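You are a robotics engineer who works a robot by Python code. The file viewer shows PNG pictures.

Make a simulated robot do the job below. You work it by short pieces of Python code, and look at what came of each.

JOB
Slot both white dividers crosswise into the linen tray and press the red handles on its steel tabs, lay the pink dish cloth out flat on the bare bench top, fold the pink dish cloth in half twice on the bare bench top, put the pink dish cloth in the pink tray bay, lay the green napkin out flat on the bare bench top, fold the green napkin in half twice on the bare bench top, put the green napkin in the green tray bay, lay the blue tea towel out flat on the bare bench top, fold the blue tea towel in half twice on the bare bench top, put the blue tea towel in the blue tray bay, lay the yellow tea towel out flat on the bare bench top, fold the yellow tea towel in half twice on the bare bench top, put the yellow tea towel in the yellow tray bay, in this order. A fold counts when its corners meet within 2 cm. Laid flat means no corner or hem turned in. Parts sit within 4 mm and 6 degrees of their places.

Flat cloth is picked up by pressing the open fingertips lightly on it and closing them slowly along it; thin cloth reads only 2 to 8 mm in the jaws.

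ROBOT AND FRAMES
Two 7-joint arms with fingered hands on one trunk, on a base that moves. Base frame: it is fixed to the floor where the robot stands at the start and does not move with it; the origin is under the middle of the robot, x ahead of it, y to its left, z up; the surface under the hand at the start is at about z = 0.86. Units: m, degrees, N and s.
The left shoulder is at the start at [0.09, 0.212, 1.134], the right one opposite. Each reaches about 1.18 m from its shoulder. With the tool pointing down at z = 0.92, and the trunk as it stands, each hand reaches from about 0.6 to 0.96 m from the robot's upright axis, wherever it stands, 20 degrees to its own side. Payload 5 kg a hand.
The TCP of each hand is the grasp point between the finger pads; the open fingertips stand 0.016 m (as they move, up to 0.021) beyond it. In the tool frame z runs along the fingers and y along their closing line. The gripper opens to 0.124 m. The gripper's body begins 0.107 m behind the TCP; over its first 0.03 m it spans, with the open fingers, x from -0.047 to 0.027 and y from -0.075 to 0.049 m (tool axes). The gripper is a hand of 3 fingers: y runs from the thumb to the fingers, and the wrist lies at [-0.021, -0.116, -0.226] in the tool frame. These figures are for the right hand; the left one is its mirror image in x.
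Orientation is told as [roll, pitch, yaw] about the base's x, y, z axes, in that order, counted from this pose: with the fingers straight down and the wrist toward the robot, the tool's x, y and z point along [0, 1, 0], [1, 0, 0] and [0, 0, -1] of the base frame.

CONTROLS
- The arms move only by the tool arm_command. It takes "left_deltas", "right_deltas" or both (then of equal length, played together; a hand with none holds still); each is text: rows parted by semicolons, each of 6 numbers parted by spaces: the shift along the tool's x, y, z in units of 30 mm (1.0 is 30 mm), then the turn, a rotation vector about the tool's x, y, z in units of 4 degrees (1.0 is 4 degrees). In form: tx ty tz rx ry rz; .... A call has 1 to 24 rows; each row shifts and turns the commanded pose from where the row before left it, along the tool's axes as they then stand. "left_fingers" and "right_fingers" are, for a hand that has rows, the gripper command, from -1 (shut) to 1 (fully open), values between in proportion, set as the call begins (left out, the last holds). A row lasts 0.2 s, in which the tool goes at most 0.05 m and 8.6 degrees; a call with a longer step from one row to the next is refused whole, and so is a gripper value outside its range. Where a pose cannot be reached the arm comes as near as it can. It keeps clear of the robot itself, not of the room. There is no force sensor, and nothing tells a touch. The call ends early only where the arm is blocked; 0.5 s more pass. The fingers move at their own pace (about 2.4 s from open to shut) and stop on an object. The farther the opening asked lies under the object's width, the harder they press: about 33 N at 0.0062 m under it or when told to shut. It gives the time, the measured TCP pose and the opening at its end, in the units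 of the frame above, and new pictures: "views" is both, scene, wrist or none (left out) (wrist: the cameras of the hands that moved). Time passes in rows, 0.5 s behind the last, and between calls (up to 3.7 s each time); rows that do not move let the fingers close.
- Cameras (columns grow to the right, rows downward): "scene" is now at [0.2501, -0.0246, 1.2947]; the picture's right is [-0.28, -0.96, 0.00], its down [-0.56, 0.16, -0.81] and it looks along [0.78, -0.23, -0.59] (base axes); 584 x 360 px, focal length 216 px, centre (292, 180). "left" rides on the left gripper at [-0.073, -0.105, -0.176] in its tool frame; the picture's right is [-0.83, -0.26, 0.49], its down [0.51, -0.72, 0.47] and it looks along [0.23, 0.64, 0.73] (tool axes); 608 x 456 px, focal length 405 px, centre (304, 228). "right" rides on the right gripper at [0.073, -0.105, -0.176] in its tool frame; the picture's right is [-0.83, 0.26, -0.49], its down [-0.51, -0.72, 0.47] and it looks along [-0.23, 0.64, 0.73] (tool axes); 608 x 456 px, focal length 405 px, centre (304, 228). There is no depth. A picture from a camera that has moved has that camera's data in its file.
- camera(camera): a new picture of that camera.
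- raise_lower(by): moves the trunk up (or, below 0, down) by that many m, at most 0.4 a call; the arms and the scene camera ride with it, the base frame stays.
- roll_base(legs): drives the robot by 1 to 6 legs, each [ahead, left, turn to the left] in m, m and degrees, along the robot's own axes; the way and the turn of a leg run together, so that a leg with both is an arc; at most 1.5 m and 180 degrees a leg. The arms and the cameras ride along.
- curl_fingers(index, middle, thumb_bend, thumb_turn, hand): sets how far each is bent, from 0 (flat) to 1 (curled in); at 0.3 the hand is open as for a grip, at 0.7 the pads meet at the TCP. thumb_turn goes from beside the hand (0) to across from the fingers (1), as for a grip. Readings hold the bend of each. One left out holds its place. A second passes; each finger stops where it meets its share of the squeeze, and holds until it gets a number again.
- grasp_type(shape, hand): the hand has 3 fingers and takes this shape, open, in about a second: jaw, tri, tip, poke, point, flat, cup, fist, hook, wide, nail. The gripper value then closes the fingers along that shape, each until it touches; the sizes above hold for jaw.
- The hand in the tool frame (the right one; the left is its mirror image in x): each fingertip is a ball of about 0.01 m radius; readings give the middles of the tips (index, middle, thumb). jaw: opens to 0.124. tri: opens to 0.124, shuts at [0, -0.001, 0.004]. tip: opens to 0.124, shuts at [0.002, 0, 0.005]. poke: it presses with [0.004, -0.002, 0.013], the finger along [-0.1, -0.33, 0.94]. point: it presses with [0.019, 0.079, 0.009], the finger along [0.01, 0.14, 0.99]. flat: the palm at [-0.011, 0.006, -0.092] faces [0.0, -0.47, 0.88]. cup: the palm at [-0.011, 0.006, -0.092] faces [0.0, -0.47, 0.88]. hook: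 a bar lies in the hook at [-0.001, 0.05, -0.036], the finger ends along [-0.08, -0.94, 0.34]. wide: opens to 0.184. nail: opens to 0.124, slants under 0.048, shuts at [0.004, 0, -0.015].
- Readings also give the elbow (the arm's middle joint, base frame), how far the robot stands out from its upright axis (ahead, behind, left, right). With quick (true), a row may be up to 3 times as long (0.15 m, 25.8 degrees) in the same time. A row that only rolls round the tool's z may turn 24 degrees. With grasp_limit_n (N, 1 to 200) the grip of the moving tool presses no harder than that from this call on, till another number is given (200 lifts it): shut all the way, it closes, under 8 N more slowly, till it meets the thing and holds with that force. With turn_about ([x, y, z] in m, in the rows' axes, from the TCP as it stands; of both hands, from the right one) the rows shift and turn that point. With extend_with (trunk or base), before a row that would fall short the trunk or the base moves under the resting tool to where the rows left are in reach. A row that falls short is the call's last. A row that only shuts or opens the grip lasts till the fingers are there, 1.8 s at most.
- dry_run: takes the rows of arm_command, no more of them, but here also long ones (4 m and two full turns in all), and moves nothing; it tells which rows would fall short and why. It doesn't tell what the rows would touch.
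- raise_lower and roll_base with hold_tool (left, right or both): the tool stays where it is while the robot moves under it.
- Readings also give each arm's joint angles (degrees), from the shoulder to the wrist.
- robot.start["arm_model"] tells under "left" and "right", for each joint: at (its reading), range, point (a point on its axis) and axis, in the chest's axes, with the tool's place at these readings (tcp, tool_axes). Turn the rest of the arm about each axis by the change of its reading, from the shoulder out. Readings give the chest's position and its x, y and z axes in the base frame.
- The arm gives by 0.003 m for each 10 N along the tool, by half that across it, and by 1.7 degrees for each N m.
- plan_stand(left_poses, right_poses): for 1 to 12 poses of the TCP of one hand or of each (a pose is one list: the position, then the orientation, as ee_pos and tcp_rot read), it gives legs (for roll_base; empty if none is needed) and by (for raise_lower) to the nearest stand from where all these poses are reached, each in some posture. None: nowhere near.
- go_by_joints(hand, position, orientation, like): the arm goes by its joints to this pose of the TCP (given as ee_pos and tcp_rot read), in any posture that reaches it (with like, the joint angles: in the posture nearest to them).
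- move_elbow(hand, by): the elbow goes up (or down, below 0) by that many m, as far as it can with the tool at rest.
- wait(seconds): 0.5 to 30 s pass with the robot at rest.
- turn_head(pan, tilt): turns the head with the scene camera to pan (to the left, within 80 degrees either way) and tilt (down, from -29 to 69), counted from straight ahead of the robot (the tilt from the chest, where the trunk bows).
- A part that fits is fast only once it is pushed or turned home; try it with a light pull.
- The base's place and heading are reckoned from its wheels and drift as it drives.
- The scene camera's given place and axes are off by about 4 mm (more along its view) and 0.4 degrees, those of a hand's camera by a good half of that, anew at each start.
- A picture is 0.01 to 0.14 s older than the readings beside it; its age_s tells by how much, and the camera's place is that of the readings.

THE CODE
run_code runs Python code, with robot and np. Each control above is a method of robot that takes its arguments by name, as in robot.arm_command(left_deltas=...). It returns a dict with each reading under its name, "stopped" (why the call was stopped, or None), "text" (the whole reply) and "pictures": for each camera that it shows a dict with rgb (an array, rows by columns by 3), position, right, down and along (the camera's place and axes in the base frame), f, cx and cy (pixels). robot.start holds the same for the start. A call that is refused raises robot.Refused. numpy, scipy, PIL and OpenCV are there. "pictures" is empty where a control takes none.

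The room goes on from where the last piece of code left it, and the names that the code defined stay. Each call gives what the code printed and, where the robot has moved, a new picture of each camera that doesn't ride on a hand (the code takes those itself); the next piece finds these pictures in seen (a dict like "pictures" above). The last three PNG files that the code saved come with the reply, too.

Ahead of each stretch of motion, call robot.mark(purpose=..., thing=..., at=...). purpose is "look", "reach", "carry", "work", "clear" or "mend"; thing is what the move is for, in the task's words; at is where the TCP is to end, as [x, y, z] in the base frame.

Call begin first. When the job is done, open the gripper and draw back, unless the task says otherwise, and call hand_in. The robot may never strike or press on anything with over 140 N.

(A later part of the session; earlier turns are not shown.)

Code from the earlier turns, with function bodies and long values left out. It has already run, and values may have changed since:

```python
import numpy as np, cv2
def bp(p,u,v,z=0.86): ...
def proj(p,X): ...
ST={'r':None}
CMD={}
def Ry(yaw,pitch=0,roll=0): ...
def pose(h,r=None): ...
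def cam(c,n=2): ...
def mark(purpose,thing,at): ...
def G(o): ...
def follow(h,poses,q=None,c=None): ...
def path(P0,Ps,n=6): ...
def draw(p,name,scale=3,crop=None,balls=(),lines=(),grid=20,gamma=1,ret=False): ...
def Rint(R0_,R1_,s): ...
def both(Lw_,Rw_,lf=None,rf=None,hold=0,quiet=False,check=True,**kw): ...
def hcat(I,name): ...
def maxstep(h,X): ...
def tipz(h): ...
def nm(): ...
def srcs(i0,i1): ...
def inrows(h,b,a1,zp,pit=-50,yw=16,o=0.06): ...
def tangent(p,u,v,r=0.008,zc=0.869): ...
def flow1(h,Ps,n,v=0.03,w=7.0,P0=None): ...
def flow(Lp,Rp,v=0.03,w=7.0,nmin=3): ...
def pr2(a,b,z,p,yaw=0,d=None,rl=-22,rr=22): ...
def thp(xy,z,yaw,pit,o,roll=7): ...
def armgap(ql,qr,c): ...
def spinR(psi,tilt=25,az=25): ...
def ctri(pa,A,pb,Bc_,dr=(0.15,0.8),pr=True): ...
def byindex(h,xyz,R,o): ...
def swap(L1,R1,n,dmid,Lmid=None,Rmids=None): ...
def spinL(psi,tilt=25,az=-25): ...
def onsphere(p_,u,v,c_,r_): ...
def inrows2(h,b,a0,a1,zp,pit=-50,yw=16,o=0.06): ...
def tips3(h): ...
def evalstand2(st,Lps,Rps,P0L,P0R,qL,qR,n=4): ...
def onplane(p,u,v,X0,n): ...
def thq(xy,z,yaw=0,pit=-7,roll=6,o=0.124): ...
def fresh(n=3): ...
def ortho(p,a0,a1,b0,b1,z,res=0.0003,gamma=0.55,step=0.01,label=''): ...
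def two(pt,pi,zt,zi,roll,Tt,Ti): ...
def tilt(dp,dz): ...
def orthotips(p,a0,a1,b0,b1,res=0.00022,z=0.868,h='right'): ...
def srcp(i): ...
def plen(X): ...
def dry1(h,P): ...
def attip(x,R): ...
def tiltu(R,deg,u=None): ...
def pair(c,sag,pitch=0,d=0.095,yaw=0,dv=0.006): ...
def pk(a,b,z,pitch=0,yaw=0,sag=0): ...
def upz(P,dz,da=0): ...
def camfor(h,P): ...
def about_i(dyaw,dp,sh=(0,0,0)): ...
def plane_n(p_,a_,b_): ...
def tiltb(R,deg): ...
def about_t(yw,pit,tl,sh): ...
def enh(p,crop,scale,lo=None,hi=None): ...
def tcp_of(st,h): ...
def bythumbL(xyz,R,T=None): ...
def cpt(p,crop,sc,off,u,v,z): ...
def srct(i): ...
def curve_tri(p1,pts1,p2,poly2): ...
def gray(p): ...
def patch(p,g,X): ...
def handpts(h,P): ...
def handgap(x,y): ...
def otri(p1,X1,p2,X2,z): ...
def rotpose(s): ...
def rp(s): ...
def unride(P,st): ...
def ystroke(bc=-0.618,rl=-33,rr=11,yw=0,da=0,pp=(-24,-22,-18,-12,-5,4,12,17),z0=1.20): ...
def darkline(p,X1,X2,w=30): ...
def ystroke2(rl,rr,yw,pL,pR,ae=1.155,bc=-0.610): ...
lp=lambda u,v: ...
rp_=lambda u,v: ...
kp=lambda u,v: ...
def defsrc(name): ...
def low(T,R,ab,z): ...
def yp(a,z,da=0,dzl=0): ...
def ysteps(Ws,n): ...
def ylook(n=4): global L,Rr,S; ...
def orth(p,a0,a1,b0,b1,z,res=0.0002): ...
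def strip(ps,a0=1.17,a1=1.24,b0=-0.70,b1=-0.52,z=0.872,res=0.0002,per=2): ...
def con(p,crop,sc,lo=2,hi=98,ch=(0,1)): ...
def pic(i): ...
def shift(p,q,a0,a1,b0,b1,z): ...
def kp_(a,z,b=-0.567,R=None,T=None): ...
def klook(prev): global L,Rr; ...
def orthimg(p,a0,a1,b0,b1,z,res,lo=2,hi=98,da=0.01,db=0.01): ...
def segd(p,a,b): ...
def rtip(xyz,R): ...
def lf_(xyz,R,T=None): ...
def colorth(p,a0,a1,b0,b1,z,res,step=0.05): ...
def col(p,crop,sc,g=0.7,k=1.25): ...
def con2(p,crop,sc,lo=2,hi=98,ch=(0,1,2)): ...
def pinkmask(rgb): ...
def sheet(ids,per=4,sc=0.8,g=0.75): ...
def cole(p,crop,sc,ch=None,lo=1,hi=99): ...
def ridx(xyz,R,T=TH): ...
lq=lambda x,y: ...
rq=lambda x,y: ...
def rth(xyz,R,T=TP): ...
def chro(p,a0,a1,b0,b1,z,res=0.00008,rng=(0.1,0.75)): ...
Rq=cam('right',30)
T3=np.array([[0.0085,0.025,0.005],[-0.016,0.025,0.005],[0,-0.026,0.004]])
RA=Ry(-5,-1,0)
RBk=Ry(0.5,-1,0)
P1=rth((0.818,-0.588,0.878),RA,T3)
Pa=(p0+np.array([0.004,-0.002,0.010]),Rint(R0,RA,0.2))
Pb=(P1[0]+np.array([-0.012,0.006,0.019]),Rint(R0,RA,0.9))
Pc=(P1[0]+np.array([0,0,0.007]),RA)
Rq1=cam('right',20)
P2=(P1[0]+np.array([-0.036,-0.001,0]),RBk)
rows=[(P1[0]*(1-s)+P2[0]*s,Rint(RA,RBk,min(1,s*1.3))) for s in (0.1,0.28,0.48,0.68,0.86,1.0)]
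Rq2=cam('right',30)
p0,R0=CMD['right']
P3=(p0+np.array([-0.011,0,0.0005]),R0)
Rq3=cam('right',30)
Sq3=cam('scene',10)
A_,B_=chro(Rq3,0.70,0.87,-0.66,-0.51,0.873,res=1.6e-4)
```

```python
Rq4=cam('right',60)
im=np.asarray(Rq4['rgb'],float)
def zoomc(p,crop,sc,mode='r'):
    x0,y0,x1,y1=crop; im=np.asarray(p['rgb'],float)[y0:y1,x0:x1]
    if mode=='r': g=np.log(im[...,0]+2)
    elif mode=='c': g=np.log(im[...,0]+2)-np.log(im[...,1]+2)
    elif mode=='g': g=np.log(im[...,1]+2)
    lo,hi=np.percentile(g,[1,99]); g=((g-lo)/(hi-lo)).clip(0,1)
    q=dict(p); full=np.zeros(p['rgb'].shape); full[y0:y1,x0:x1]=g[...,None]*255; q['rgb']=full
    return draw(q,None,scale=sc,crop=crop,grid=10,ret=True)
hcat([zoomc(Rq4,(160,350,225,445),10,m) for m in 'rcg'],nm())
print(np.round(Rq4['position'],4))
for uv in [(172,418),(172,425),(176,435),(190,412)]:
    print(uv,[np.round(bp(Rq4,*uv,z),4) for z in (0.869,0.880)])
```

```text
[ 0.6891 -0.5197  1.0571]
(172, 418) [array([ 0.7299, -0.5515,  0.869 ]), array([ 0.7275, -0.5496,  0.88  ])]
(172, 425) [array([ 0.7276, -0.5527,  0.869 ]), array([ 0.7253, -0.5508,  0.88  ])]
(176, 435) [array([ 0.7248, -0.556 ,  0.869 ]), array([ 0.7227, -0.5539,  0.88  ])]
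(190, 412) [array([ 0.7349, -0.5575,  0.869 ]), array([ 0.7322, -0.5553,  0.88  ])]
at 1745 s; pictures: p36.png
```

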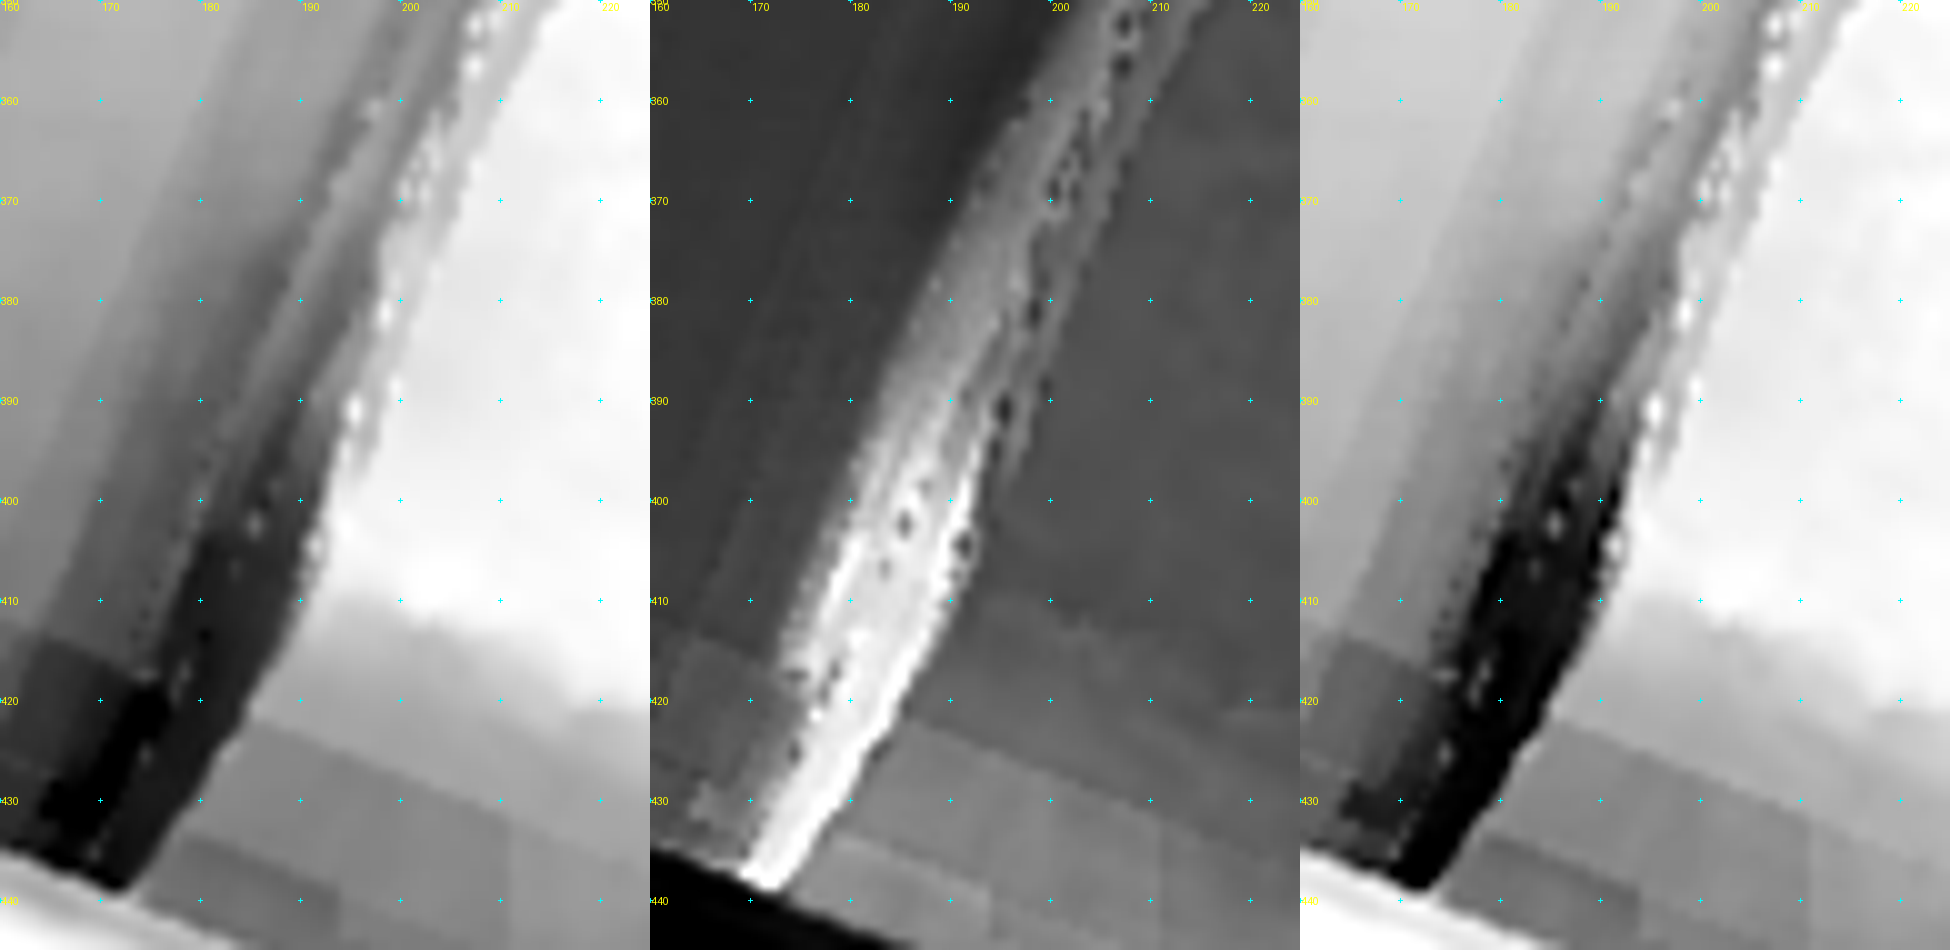

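```python
p0,R0=CMD['right']
P4=(p0+np.array([-0.004,0,0.0]),R0)
R5=Ry(0.5,3,0)
P5=(P4[0]+np.array([0.004,0,0.032]),R5)
mark('mend','pink dish cloth',P5[0])
rows=[(p0+np.array([-0.002,0,0]),R0),P4,P4,(P4[0]+np.array([0,0,0.003]),R0),(P4[0]+np.array([0,0,0.009]),R0),(P4[0]+np.array([0.002,0,0.021]),Rint(R0,R5,0.5)),P5]
both(None,rows,quiet=True)
print(tipz('right'))
Rq5=cam('right',40)
draw(Rq5,nm(),scale=4.4,crop=(80,190,520,456),gamma=0.7,grid=20)
A_,B_=chro(Rq5,0.70,0.87,-0.66,-0.51,0.873,res=1.6e-4)
hcat([A_,B_],nm())
```

```text
[array([ 0.8235, -0.5849,  0.9061]), array([ 0.8229, -0.6085,  0.9047]), array([ 0.7728, -0.5933,  0.9097])]
at 1747 s; pictures: scene, p37.png, p38.png
```

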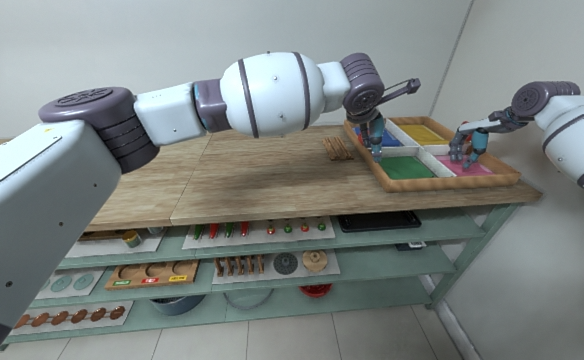

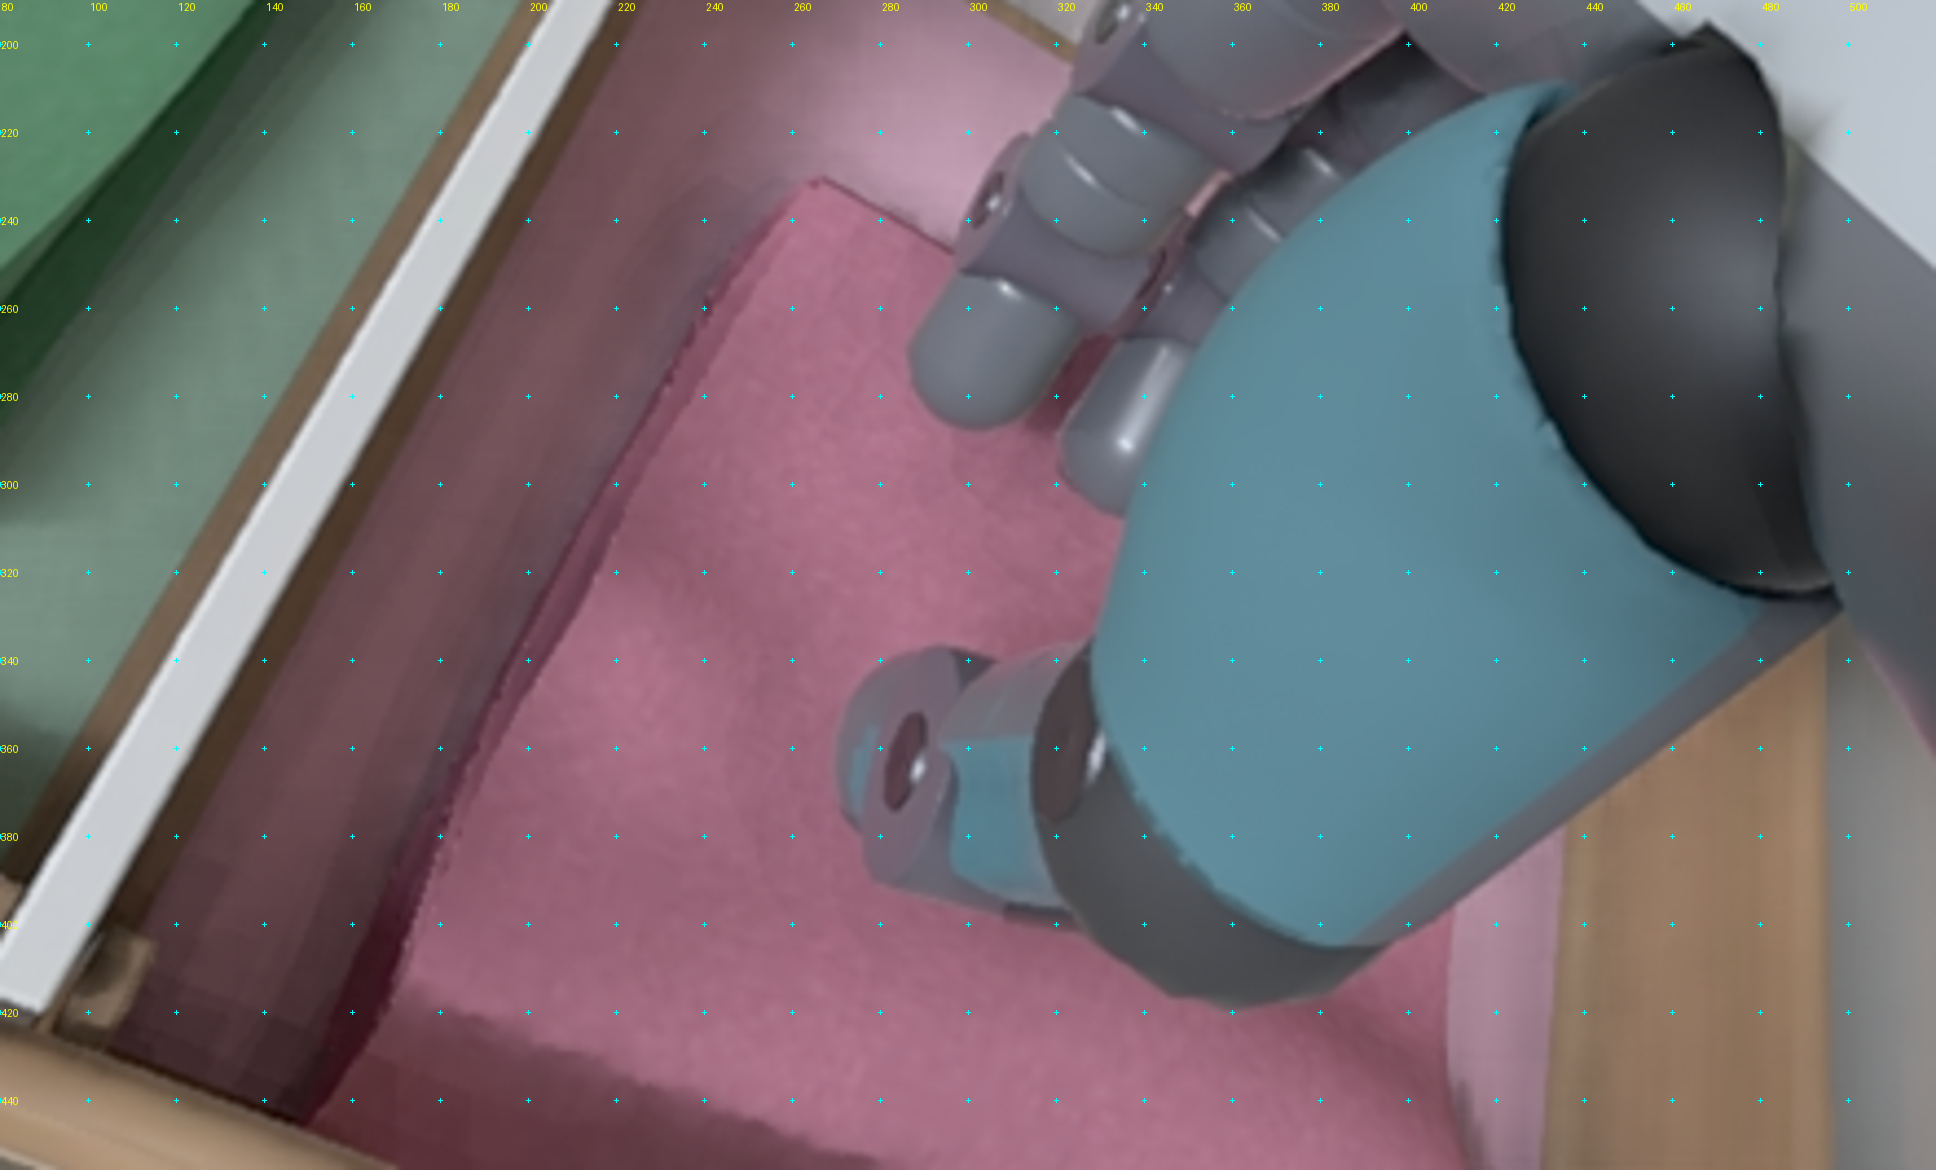

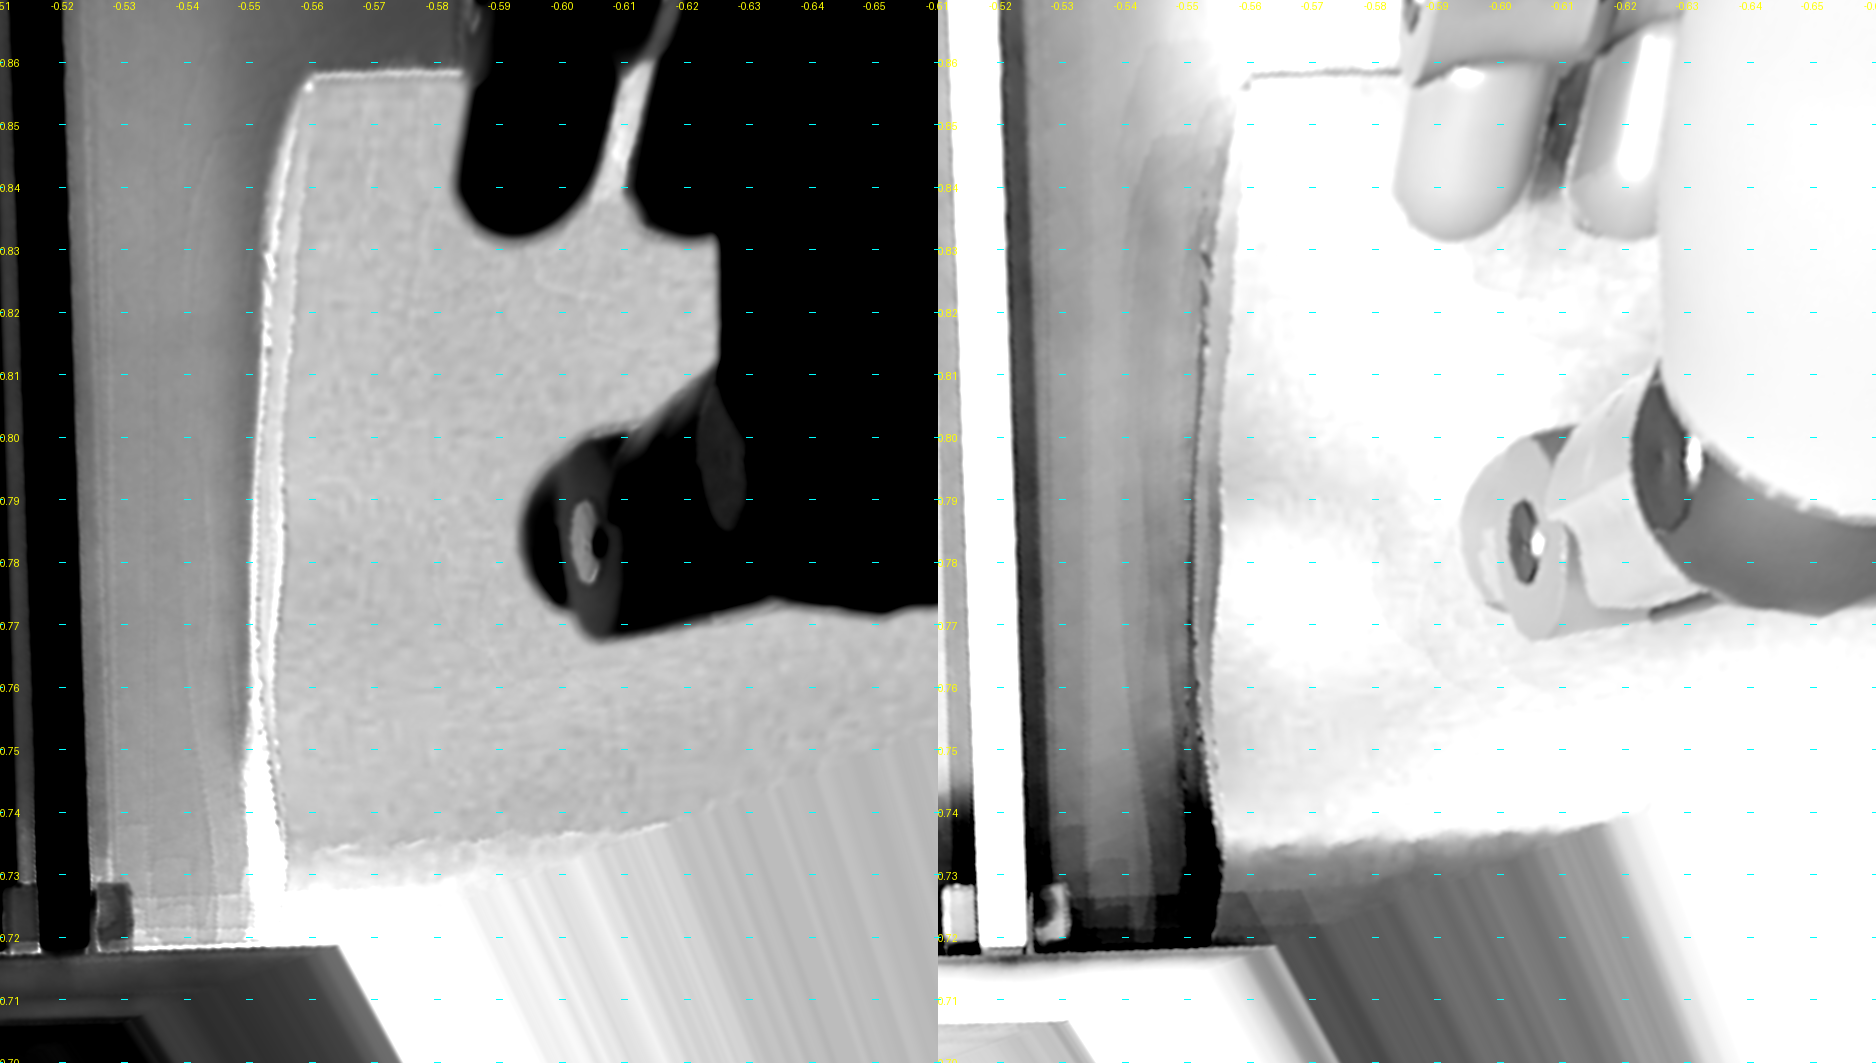

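```python
print(np.round(Rq5['position'],3), ST['r']['right_joint angles'], [j['range'] for j in robot.start['arm_model']['right']['joints']] if 'joints' in robot.start['arm_model']['right'] else robot.start['arm_model']['right'].keys())
To=np.array([[0.0087,0.05,0.005],[-0.016,0.05,0.005],[0,-0.051,0.004]])
for yaw,pit,rol in [(-79,0,0),(-79,-1,8),(-79,-1,-8),(-65,0,0)]:
    R=Ry(yaw,pit,rol); P=rth((0.731,-0.575,0.886),R,To); Ph=(P[0]+np.array([0.02,0,0.04]),R); Pe=(P[0]+np.array([0.11,0,0]),R)
    print(yaw,pit,rol,np.round(P[0],3),[np.round(P[0]+R@t,3) for t in To],'z',np.round(R[:,2],2),'cam',np.round(camfor('right',Ph)['position'],3))
    for q,e,el in follow('right',path(pose('right'),[Ph,P,Pe],4))[1::2]: print('  ',np.round(q),np.round(e,4),np.round(el,3))
```

```text
[ 0.701 -0.519  1.094] [102.0, 50.4, -47.9, 65.7, 66.9, -72.1, -0.8] dict_keys(['at', 'range', 'point', 'axis', 'slides', 'tcp', 'tool_axes'])
-79 0 0 [ 0.741 -0.625  0.89 ] [array([ 0.759, -0.672,  0.885]), array([ 0.735, -0.677,  0.885]), array([ 0.731, -0.575,  0.886])] z [ 0.  0. -1.] cam [ 0.812 -0.508  1.106]
   [102.  52. -51.  76.  45. -82.  46.] 0.0 [ 0.255 -0.588  1.038]
   [ 104.   47.  -53.   72.   32. -103.   80.] 0.0 [ 0.292 -0.562  1.041]
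   [ 102.   48.  -53.   74.   32. -103.   81.] 0.0001 [ 0.28  -0.568  1.03 ]
   [ 100.   50.  -53.   76.   32. -102.   83.] 0.0001 [ 0.269 -0.574  1.021]
   [104.  43. -54.  64.  30. -98.  79.] 0.0 [ 0.318 -0.537  1.031]
   [109.  35. -56.  48.  27. -92.  75.] 0.0 [ 0.37  -0.488  1.052]
-79 -1 8 [ 0.74  -0.625  0.891] [array([ 0.759, -0.672,  0.888]), array([ 0.735, -0.677,  0.885]), array([ 0.731, -0.575,  0.886])] z [ 0.14  0.01 -0.99] cam [ 0.786 -0.51   1.113]
   [100.  54. -50.  78.  46. -79.  48.] 0.0 [ 0.239 -0.596  1.032]
   [100.  50. -50.  78.  32. -99.  85.] 0.0 [ 0.264 -0.579  1.027]
   [ 98.  52. -50.  80.  32. -98.  87.] 0.0001 [ 0.252 -0.585  1.019]
   [ 96.  53. -50.  82.  32. -97.  88.] 0.0001 [ 0.24  -0.59   1.011]
   [100.  46. -51.  71.  30. -94.  85.] 0.0 [ 0.289 -0.557  1.016]
   [105.  39. -53.  58.  27. -89.  82.] 0.0 [ 0.34  -0.516  1.03 ]
-79 -1 -8 [ 0.741 -0.625  0.891] [array([ 0.759, -0.673,  0.886]), array([ 0.735, -0.677,  0.889]), array([ 0.731, -0.575,  0.886])] z [-0.13 -0.04 -0.99] cam [ 0.836 -0.501  1.093]
   [104.  51. -53.  74.  43. -85.  44.] 0.0 [ 0.268 -0.58   1.043]
   [ 108.   44.  -57.   66.   30. -107.   74.] 0.0002 [ 0.319 -0.542  1.053]
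   [ 106.   45.  -56.   69.   30. -107.   76.] 0.0001 [ 0.308 -0.55   1.041]
   [ 103.   46.  -56.   71.   30. -106.   77.] 0.0001 [ 0.296 -0.556  1.031]
   [ 108.   39.  -58.   57.   28. -101.   74.] 0.0 [ 0.346 -0.514  1.045]
   [113.  29. -60.  38.  26. -93.  70.] 0.0001 [ 0.401 -0.451  1.073]
-65 0 0 [ 0.753 -0.621  0.89 ] [array([ 0.782, -0.663,  0.885]), array([ 0.759, -0.673,  0.885]), array([ 0.731, -0.575,  0.886])] z [ 0.  0. -1.] cam [ 0.794 -0.495  1.106]
   [102.  52. -51.  74.  48. -79.  39.] 0.0 [ 0.254 -0.589  1.038]
   [104.  49. -53.  74.  35. -95.  69.] 0.0001 [ 0.279 -0.572  1.04 ]
   [102.  50. -53.  76.  35. -94.  70.] 0.0001 [ 0.267 -0.578  1.031]
   [ 99.  52. -53.  78.  35. -93.  72.] 0.0001 [ 0.255 -0.584  1.023]
   [104.  45. -54.  66.  33. -90.  68.] 0.0 [ 0.305 -0.548  1.03 ]
   [108.  37. -56.  51.  31. -85.  64.] 0.0 [ 0.357 -0.502  1.047]
at 1747 s; pictures: none, as the robot has not moved
```

```python
Cn=np.array([0.718,-0.552,0.87]); Kn=np.array([0.722,-0.69,0.872])
for yaw in (-30,-45,-60,-79):
  for pit in (0,10):
    for tcp in [(0.77,-0.60,0.94),(0.75,-0.57,0.95),(0.73,-0.56,0.95),(0.76,-0.54,0.95)]:
        P=(np.array(tcp),Ry(yaw,pit,0)); c=camfor('right',P)
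        print(yaw,pit,tcp,'cam',np.round(c['position'],3),'corner',np.round(np.array(proj(c,Cn)).ravel()[:2]),'K',np.round(np.array(proj(c,Kn)).ravel()[:2]))
```

```text
-30 0 (0.77, -0.6, 0.94) cam [ 0.716 -0.484  1.116] corner [185. 451.] K [380. 405.]
-30 0 (0.75, -0.57, 0.95) cam [ 0.696 -0.454  1.126] corner [227. 406.] K [394. 374.]
-30 0 (0.73, -0.56, 0.95) cam [ 0.676 -0.444  1.126] corner [239. 370.] K [395. 348.]
-30 0 (0.76, -0.54, 0.95) cam [ 0.706 -0.424  1.126] corner [274. 416.] K [424. 383.]
-30 10 (0.77, -0.6, 0.94) cam [ 0.743 -0.5    1.132] corner [190. 428.] K [383. 389.]
-30 10 (0.75, -0.57, 0.95) cam [ 0.723 -0.47   1.142] corner [233. 384.] K [402. 357.]
-30 10 (0.73, -0.56, 0.95) cam [ 0.703 -0.46   1.142] corner [246. 351.] K [406. 330.]
-30 10 (0.76, -0.54, 0.95) cam [ 0.733 -0.44   1.142] corner [278. 395.] K [432. 366.]
-45 0 (0.77, -0.6, 0.94) cam [ 0.747 -0.474  1.116] corner [214. 468.] K [380. 368.]
-45 0 (0.75, -0.57, 0.95) cam [ 0.727 -0.444  1.126] corner [242. 410.] K [385. 334.]
-45 0 (0.73, -0.56, 0.95) cam [ 0.707 -0.434  1.126] corner [244. 372.] K [382. 308.]
-45 0 (0.76, -0.54, 0.95) cam [ 0.737 -0.414  1.126] corner [287. 406.] K [413. 334.]
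-45 10 (0.77, -0.6, 0.94) cam [ 0.77  -0.497  1.132] corner [217. 443.] K [387. 352.]
-45 10 (0.75, -0.57, 0.95) cam [ 0.75  -0.467  1.142] corner [247. 389.] K [397. 316.]
-45 10 (0.73, -0.56, 0.95) cam [ 0.73  -0.457  1.142] corner [251. 353.] K [396. 290.]
-45 10 (0.76, -0.54, 0.95) cam [ 0.76  -0.437  1.142] corner [291. 385.] K [426. 316.]
-60 0 (0.77, -0.6, 0.94) cam [ 0.781 -0.473  1.116] corner [245. 474.] K [373. 332.]
-60 0 (0.75, -0.57, 0.95) cam [ 0.761 -0.443  1.126] corner [256. 409.] K [370. 297.]
-60 0 (0.73, -0.56, 0.95) cam [ 0.741 -0.433  1.126] corner [249. 373.] K [363. 273.]
-60 0 (0.76, -0.54, 0.95) cam [ 0.771 -0.413  1.126] corner [296. 392.] K [395. 290.]
-60 10 (0.77, -0.6, 0.94) cam [ 0.797 -0.5    1.132] corner [246. 450.] K [384. 316.]
-60 10 (0.75, -0.57, 0.95) cam [ 0.777 -0.47   1.142] corner [261. 388.] K [385. 278.]
-60 10 (0.73, -0.56, 0.95) cam [ 0.757 -0.46   1.142] corner [256. 354.] K [379. 253.]
-60 10 (0.76, -0.54, 0.95) cam [ 0.787 -0.44   1.142] corner [301. 373.] K [411. 271.]
-79 0 (0.77, -0.6, 0.94) cam [ 0.822 -0.483  1.116] corner [282. 467.] K [356. 292.]
-79 0 (0.75, -0.57, 0.95) cam [ 0.802 -0.453  1.126] corner [272. 403.] K [344. 258.]
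-79 0 (0.73, -0.56, 0.95) cam [ 0.782 -0.443  1.126] corner [256. 371.] K [330. 236.]
-79 0 (0.76, -0.54, 0.95) cam [ 0.812 -0.423  1.126] corner [303. 373.] K [363. 243.]
-79 10 (0.77, -0.6, 0.94) cam [ 0.828 -0.515  1.132] corner [282. 445.] K [369. 275.]
-79 10 (0.75, -0.57, 0.95) cam [ 0.808 -0.485  1.142] corner [277. 383.] K [360. 237.]
-79 10 (0.73, -0.56, 0.95) cam [ 0.788 -0.475  1.142] corner [263. 352.] K [348. 214.]
-79 10 (0.76, -0.54, 0.95) cam [ 0.818 -0.455  1.142] corner [310. 354.] K [382. 221.]
at 1747 s; pictures: none, as the robot has not moved
```

```python
Rv=Ry(-66,0,0); Pv=(np.array([0.733,-0.566,0.948]),Rv)
p0,R0=CMD['right']
n=10; rows=[]
for i in range(1,n+1):
    s=i/n; e=0.5*s+0.5*(3*s*s-2*s**3); ez=min(1,s*1.8); ez=1-(1-ez)**2
    p=p0*(1-e)+Pv[0]*e; p[2]=p0[2]*(1-ez)+Pv[0][2]*ez
    rows.append((p,Rint(R0,Rv,e)))
print(maxstep('right',rows)); print([np.round(p+R@To[2],3).tolist() for p,R in rows[::2]])
mark('mend','pink dish cloth',Pv[0])
both(None,rows,rf=G(0.08),quiet=True)
print(tipz('right'),ST['r']['right_joint angles'])
Rq6=cam('right',40)
draw(Rq6,nm(),scale=2.8,gamma=0.7,grid=40)
draw(Rq6,nm(),scale=10,crop=(190,290,340,410),gamma=0.55,grid=10)
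```

```text
(np.float64(0.012), np.float64(8.3))
[[0.742, -0.586, 0.924], [0.731, -0.57, 0.939], [0.722, -0.551, 0.945], [0.716, -0.534, 0.945], [0.713, -0.523, 0.944]]
[array([ 0.7615, -0.6077,  0.9424]), array([ 0.7389, -0.6176,  0.9416]), array([ 0.7125, -0.5207,  0.945 ])] [102.0, 51.4, -51.9, 86.0, 36.5, -103.1, 75.5]
at 1750 s; pictures: scene, p39.png, p0.png
```

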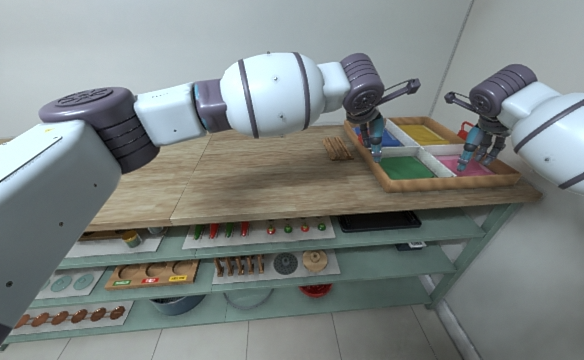

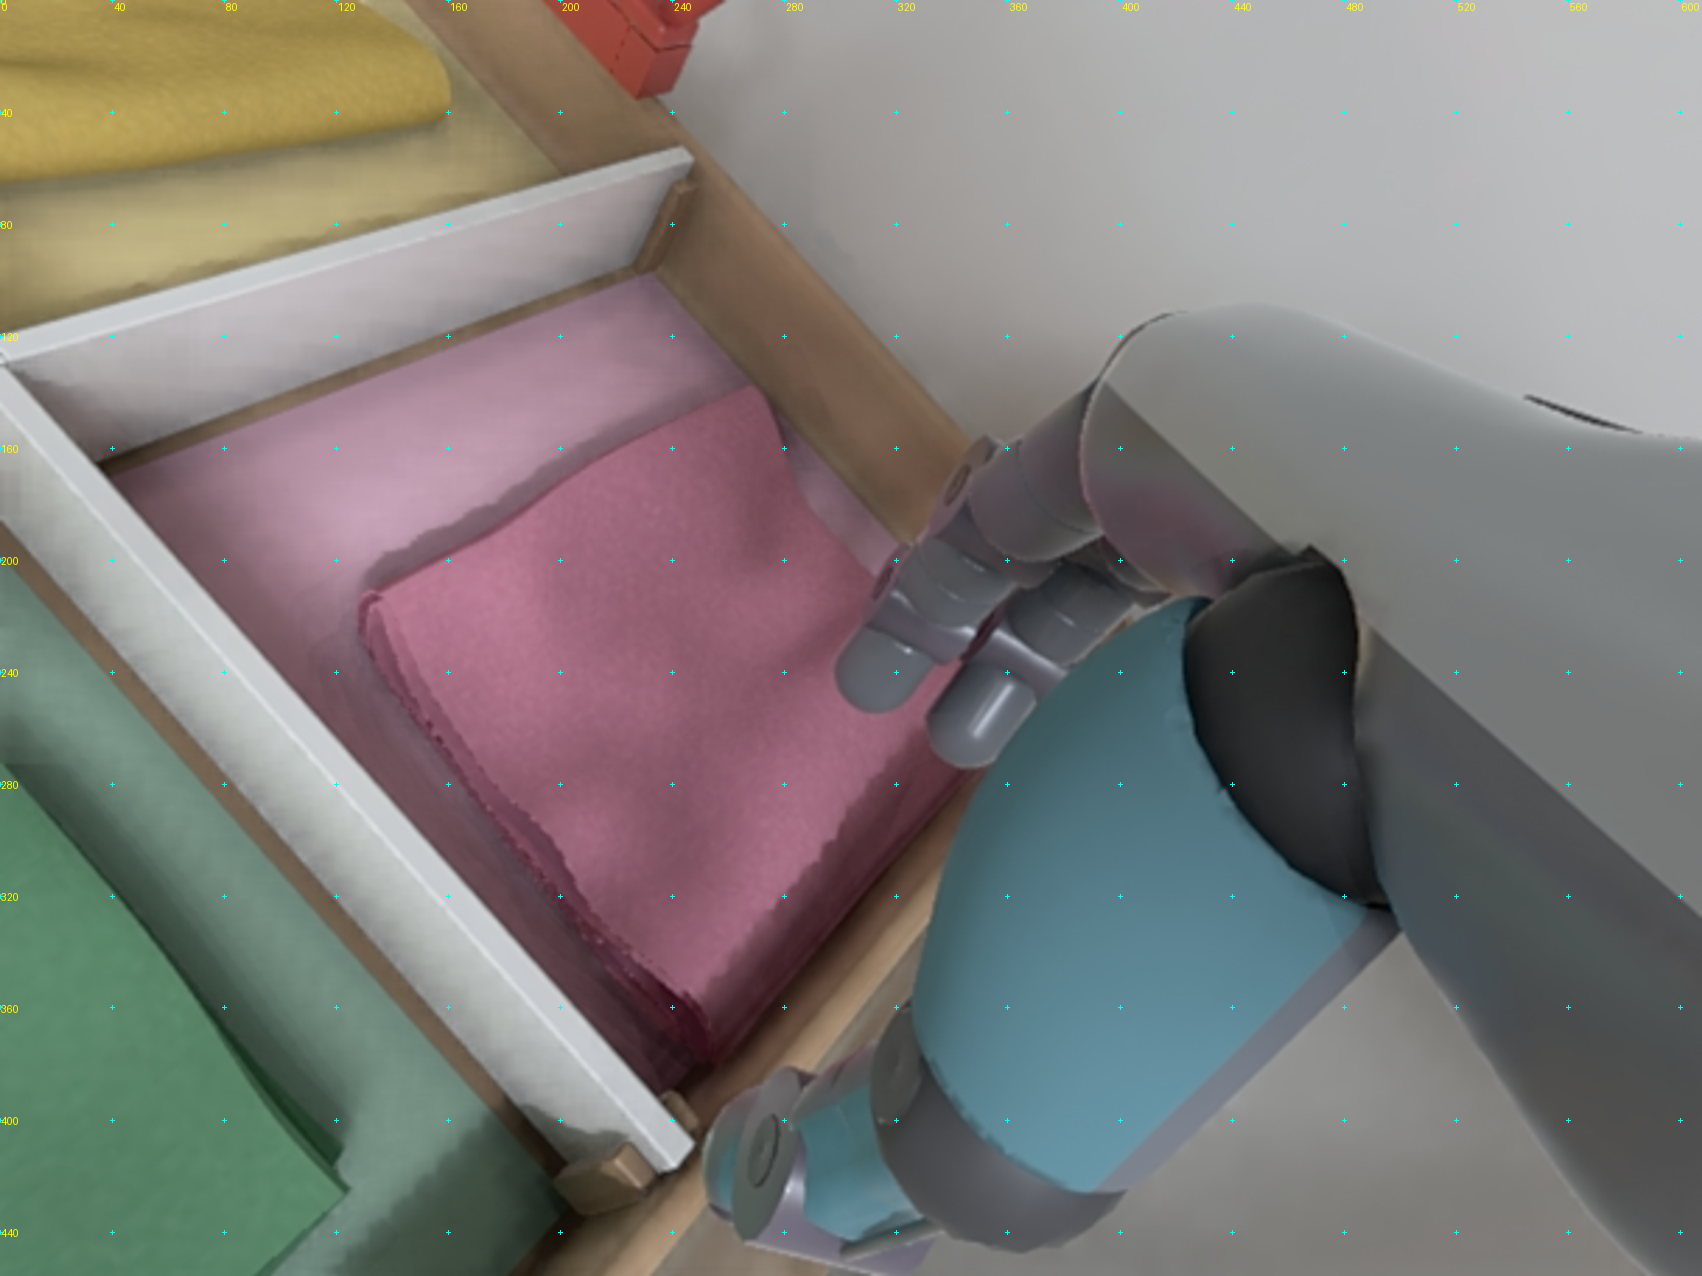

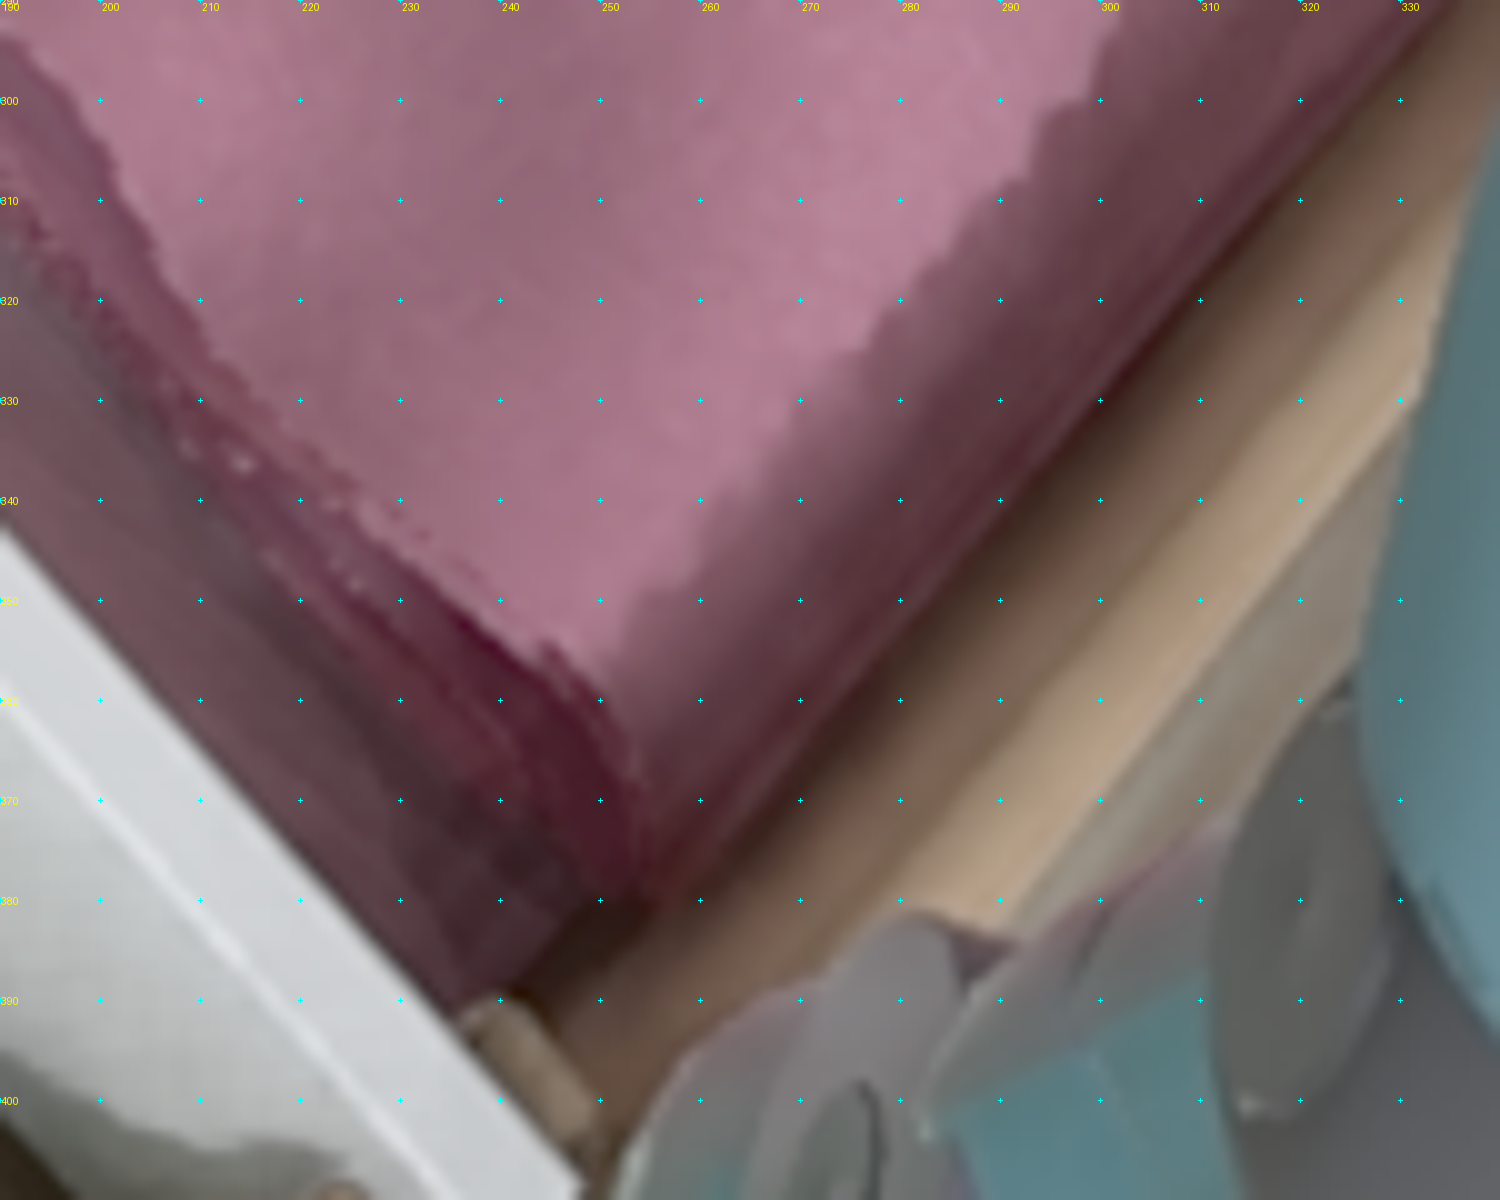

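```python
hcat([zoomc(Rq6,(205,325,270,395),10,m) for m in 'rcg'],nm())
for nme,uv,z in [('l4',(237.5,371),0.869),('l3',(248.5,380),0.870),('l1',(256,381),0.871),('l1edge',(300,329),0.871),('l1edge2',(332,293),0.871),('loopL',(134,212),0.882),('loopR',(270,138),0.885)]:
    print(nme,np.round(bp(Rq6,*uv,z),4))
def bpb(p,u,v,b):
    d=p['along']+p['right']*(u-p['cx'])/p['f']+p['down']*(v-p['cy'])/p['f']; return p['position']+d*(b-p['position'][1])/d[1]
for uv in [(225,339),(238,348),(249,356),(253,364),(255,374)]: print(uv,np.round(bpb(Rq6,*uv,-0.5535),4))
colorth(Rq6,0.70,0.92,-0.73,-0.51,0.874,0.00016,0.02).save(nm())
```

```text
l4 [ 0.7285 -0.5482  0.869 ]
l3 [ 0.7196 -0.5495  0.87  ]
l1 [ 0.7158 -0.5525  0.871 ]
l1edge [ 0.7181 -0.6033  0.871 ]
l1edge2 [ 0.7192 -0.6484  0.871 ]
loopL [ 0.8497 -0.5573  0.882 ]
loopR [ 0.8541 -0.6983  0.885 ]
(225, 339) [ 0.7491 -0.5535  0.8733]
(238, 348) [ 0.7396 -0.5535  0.8794]
(249, 356) [ 0.7316 -0.5535  0.884 ]
(253, 364) [ 0.726  -0.5535  0.8812]
(255, 374) [ 0.7198 -0.5535  0.8742]
at 1750 s; pictures: p1.png, p2.png
```

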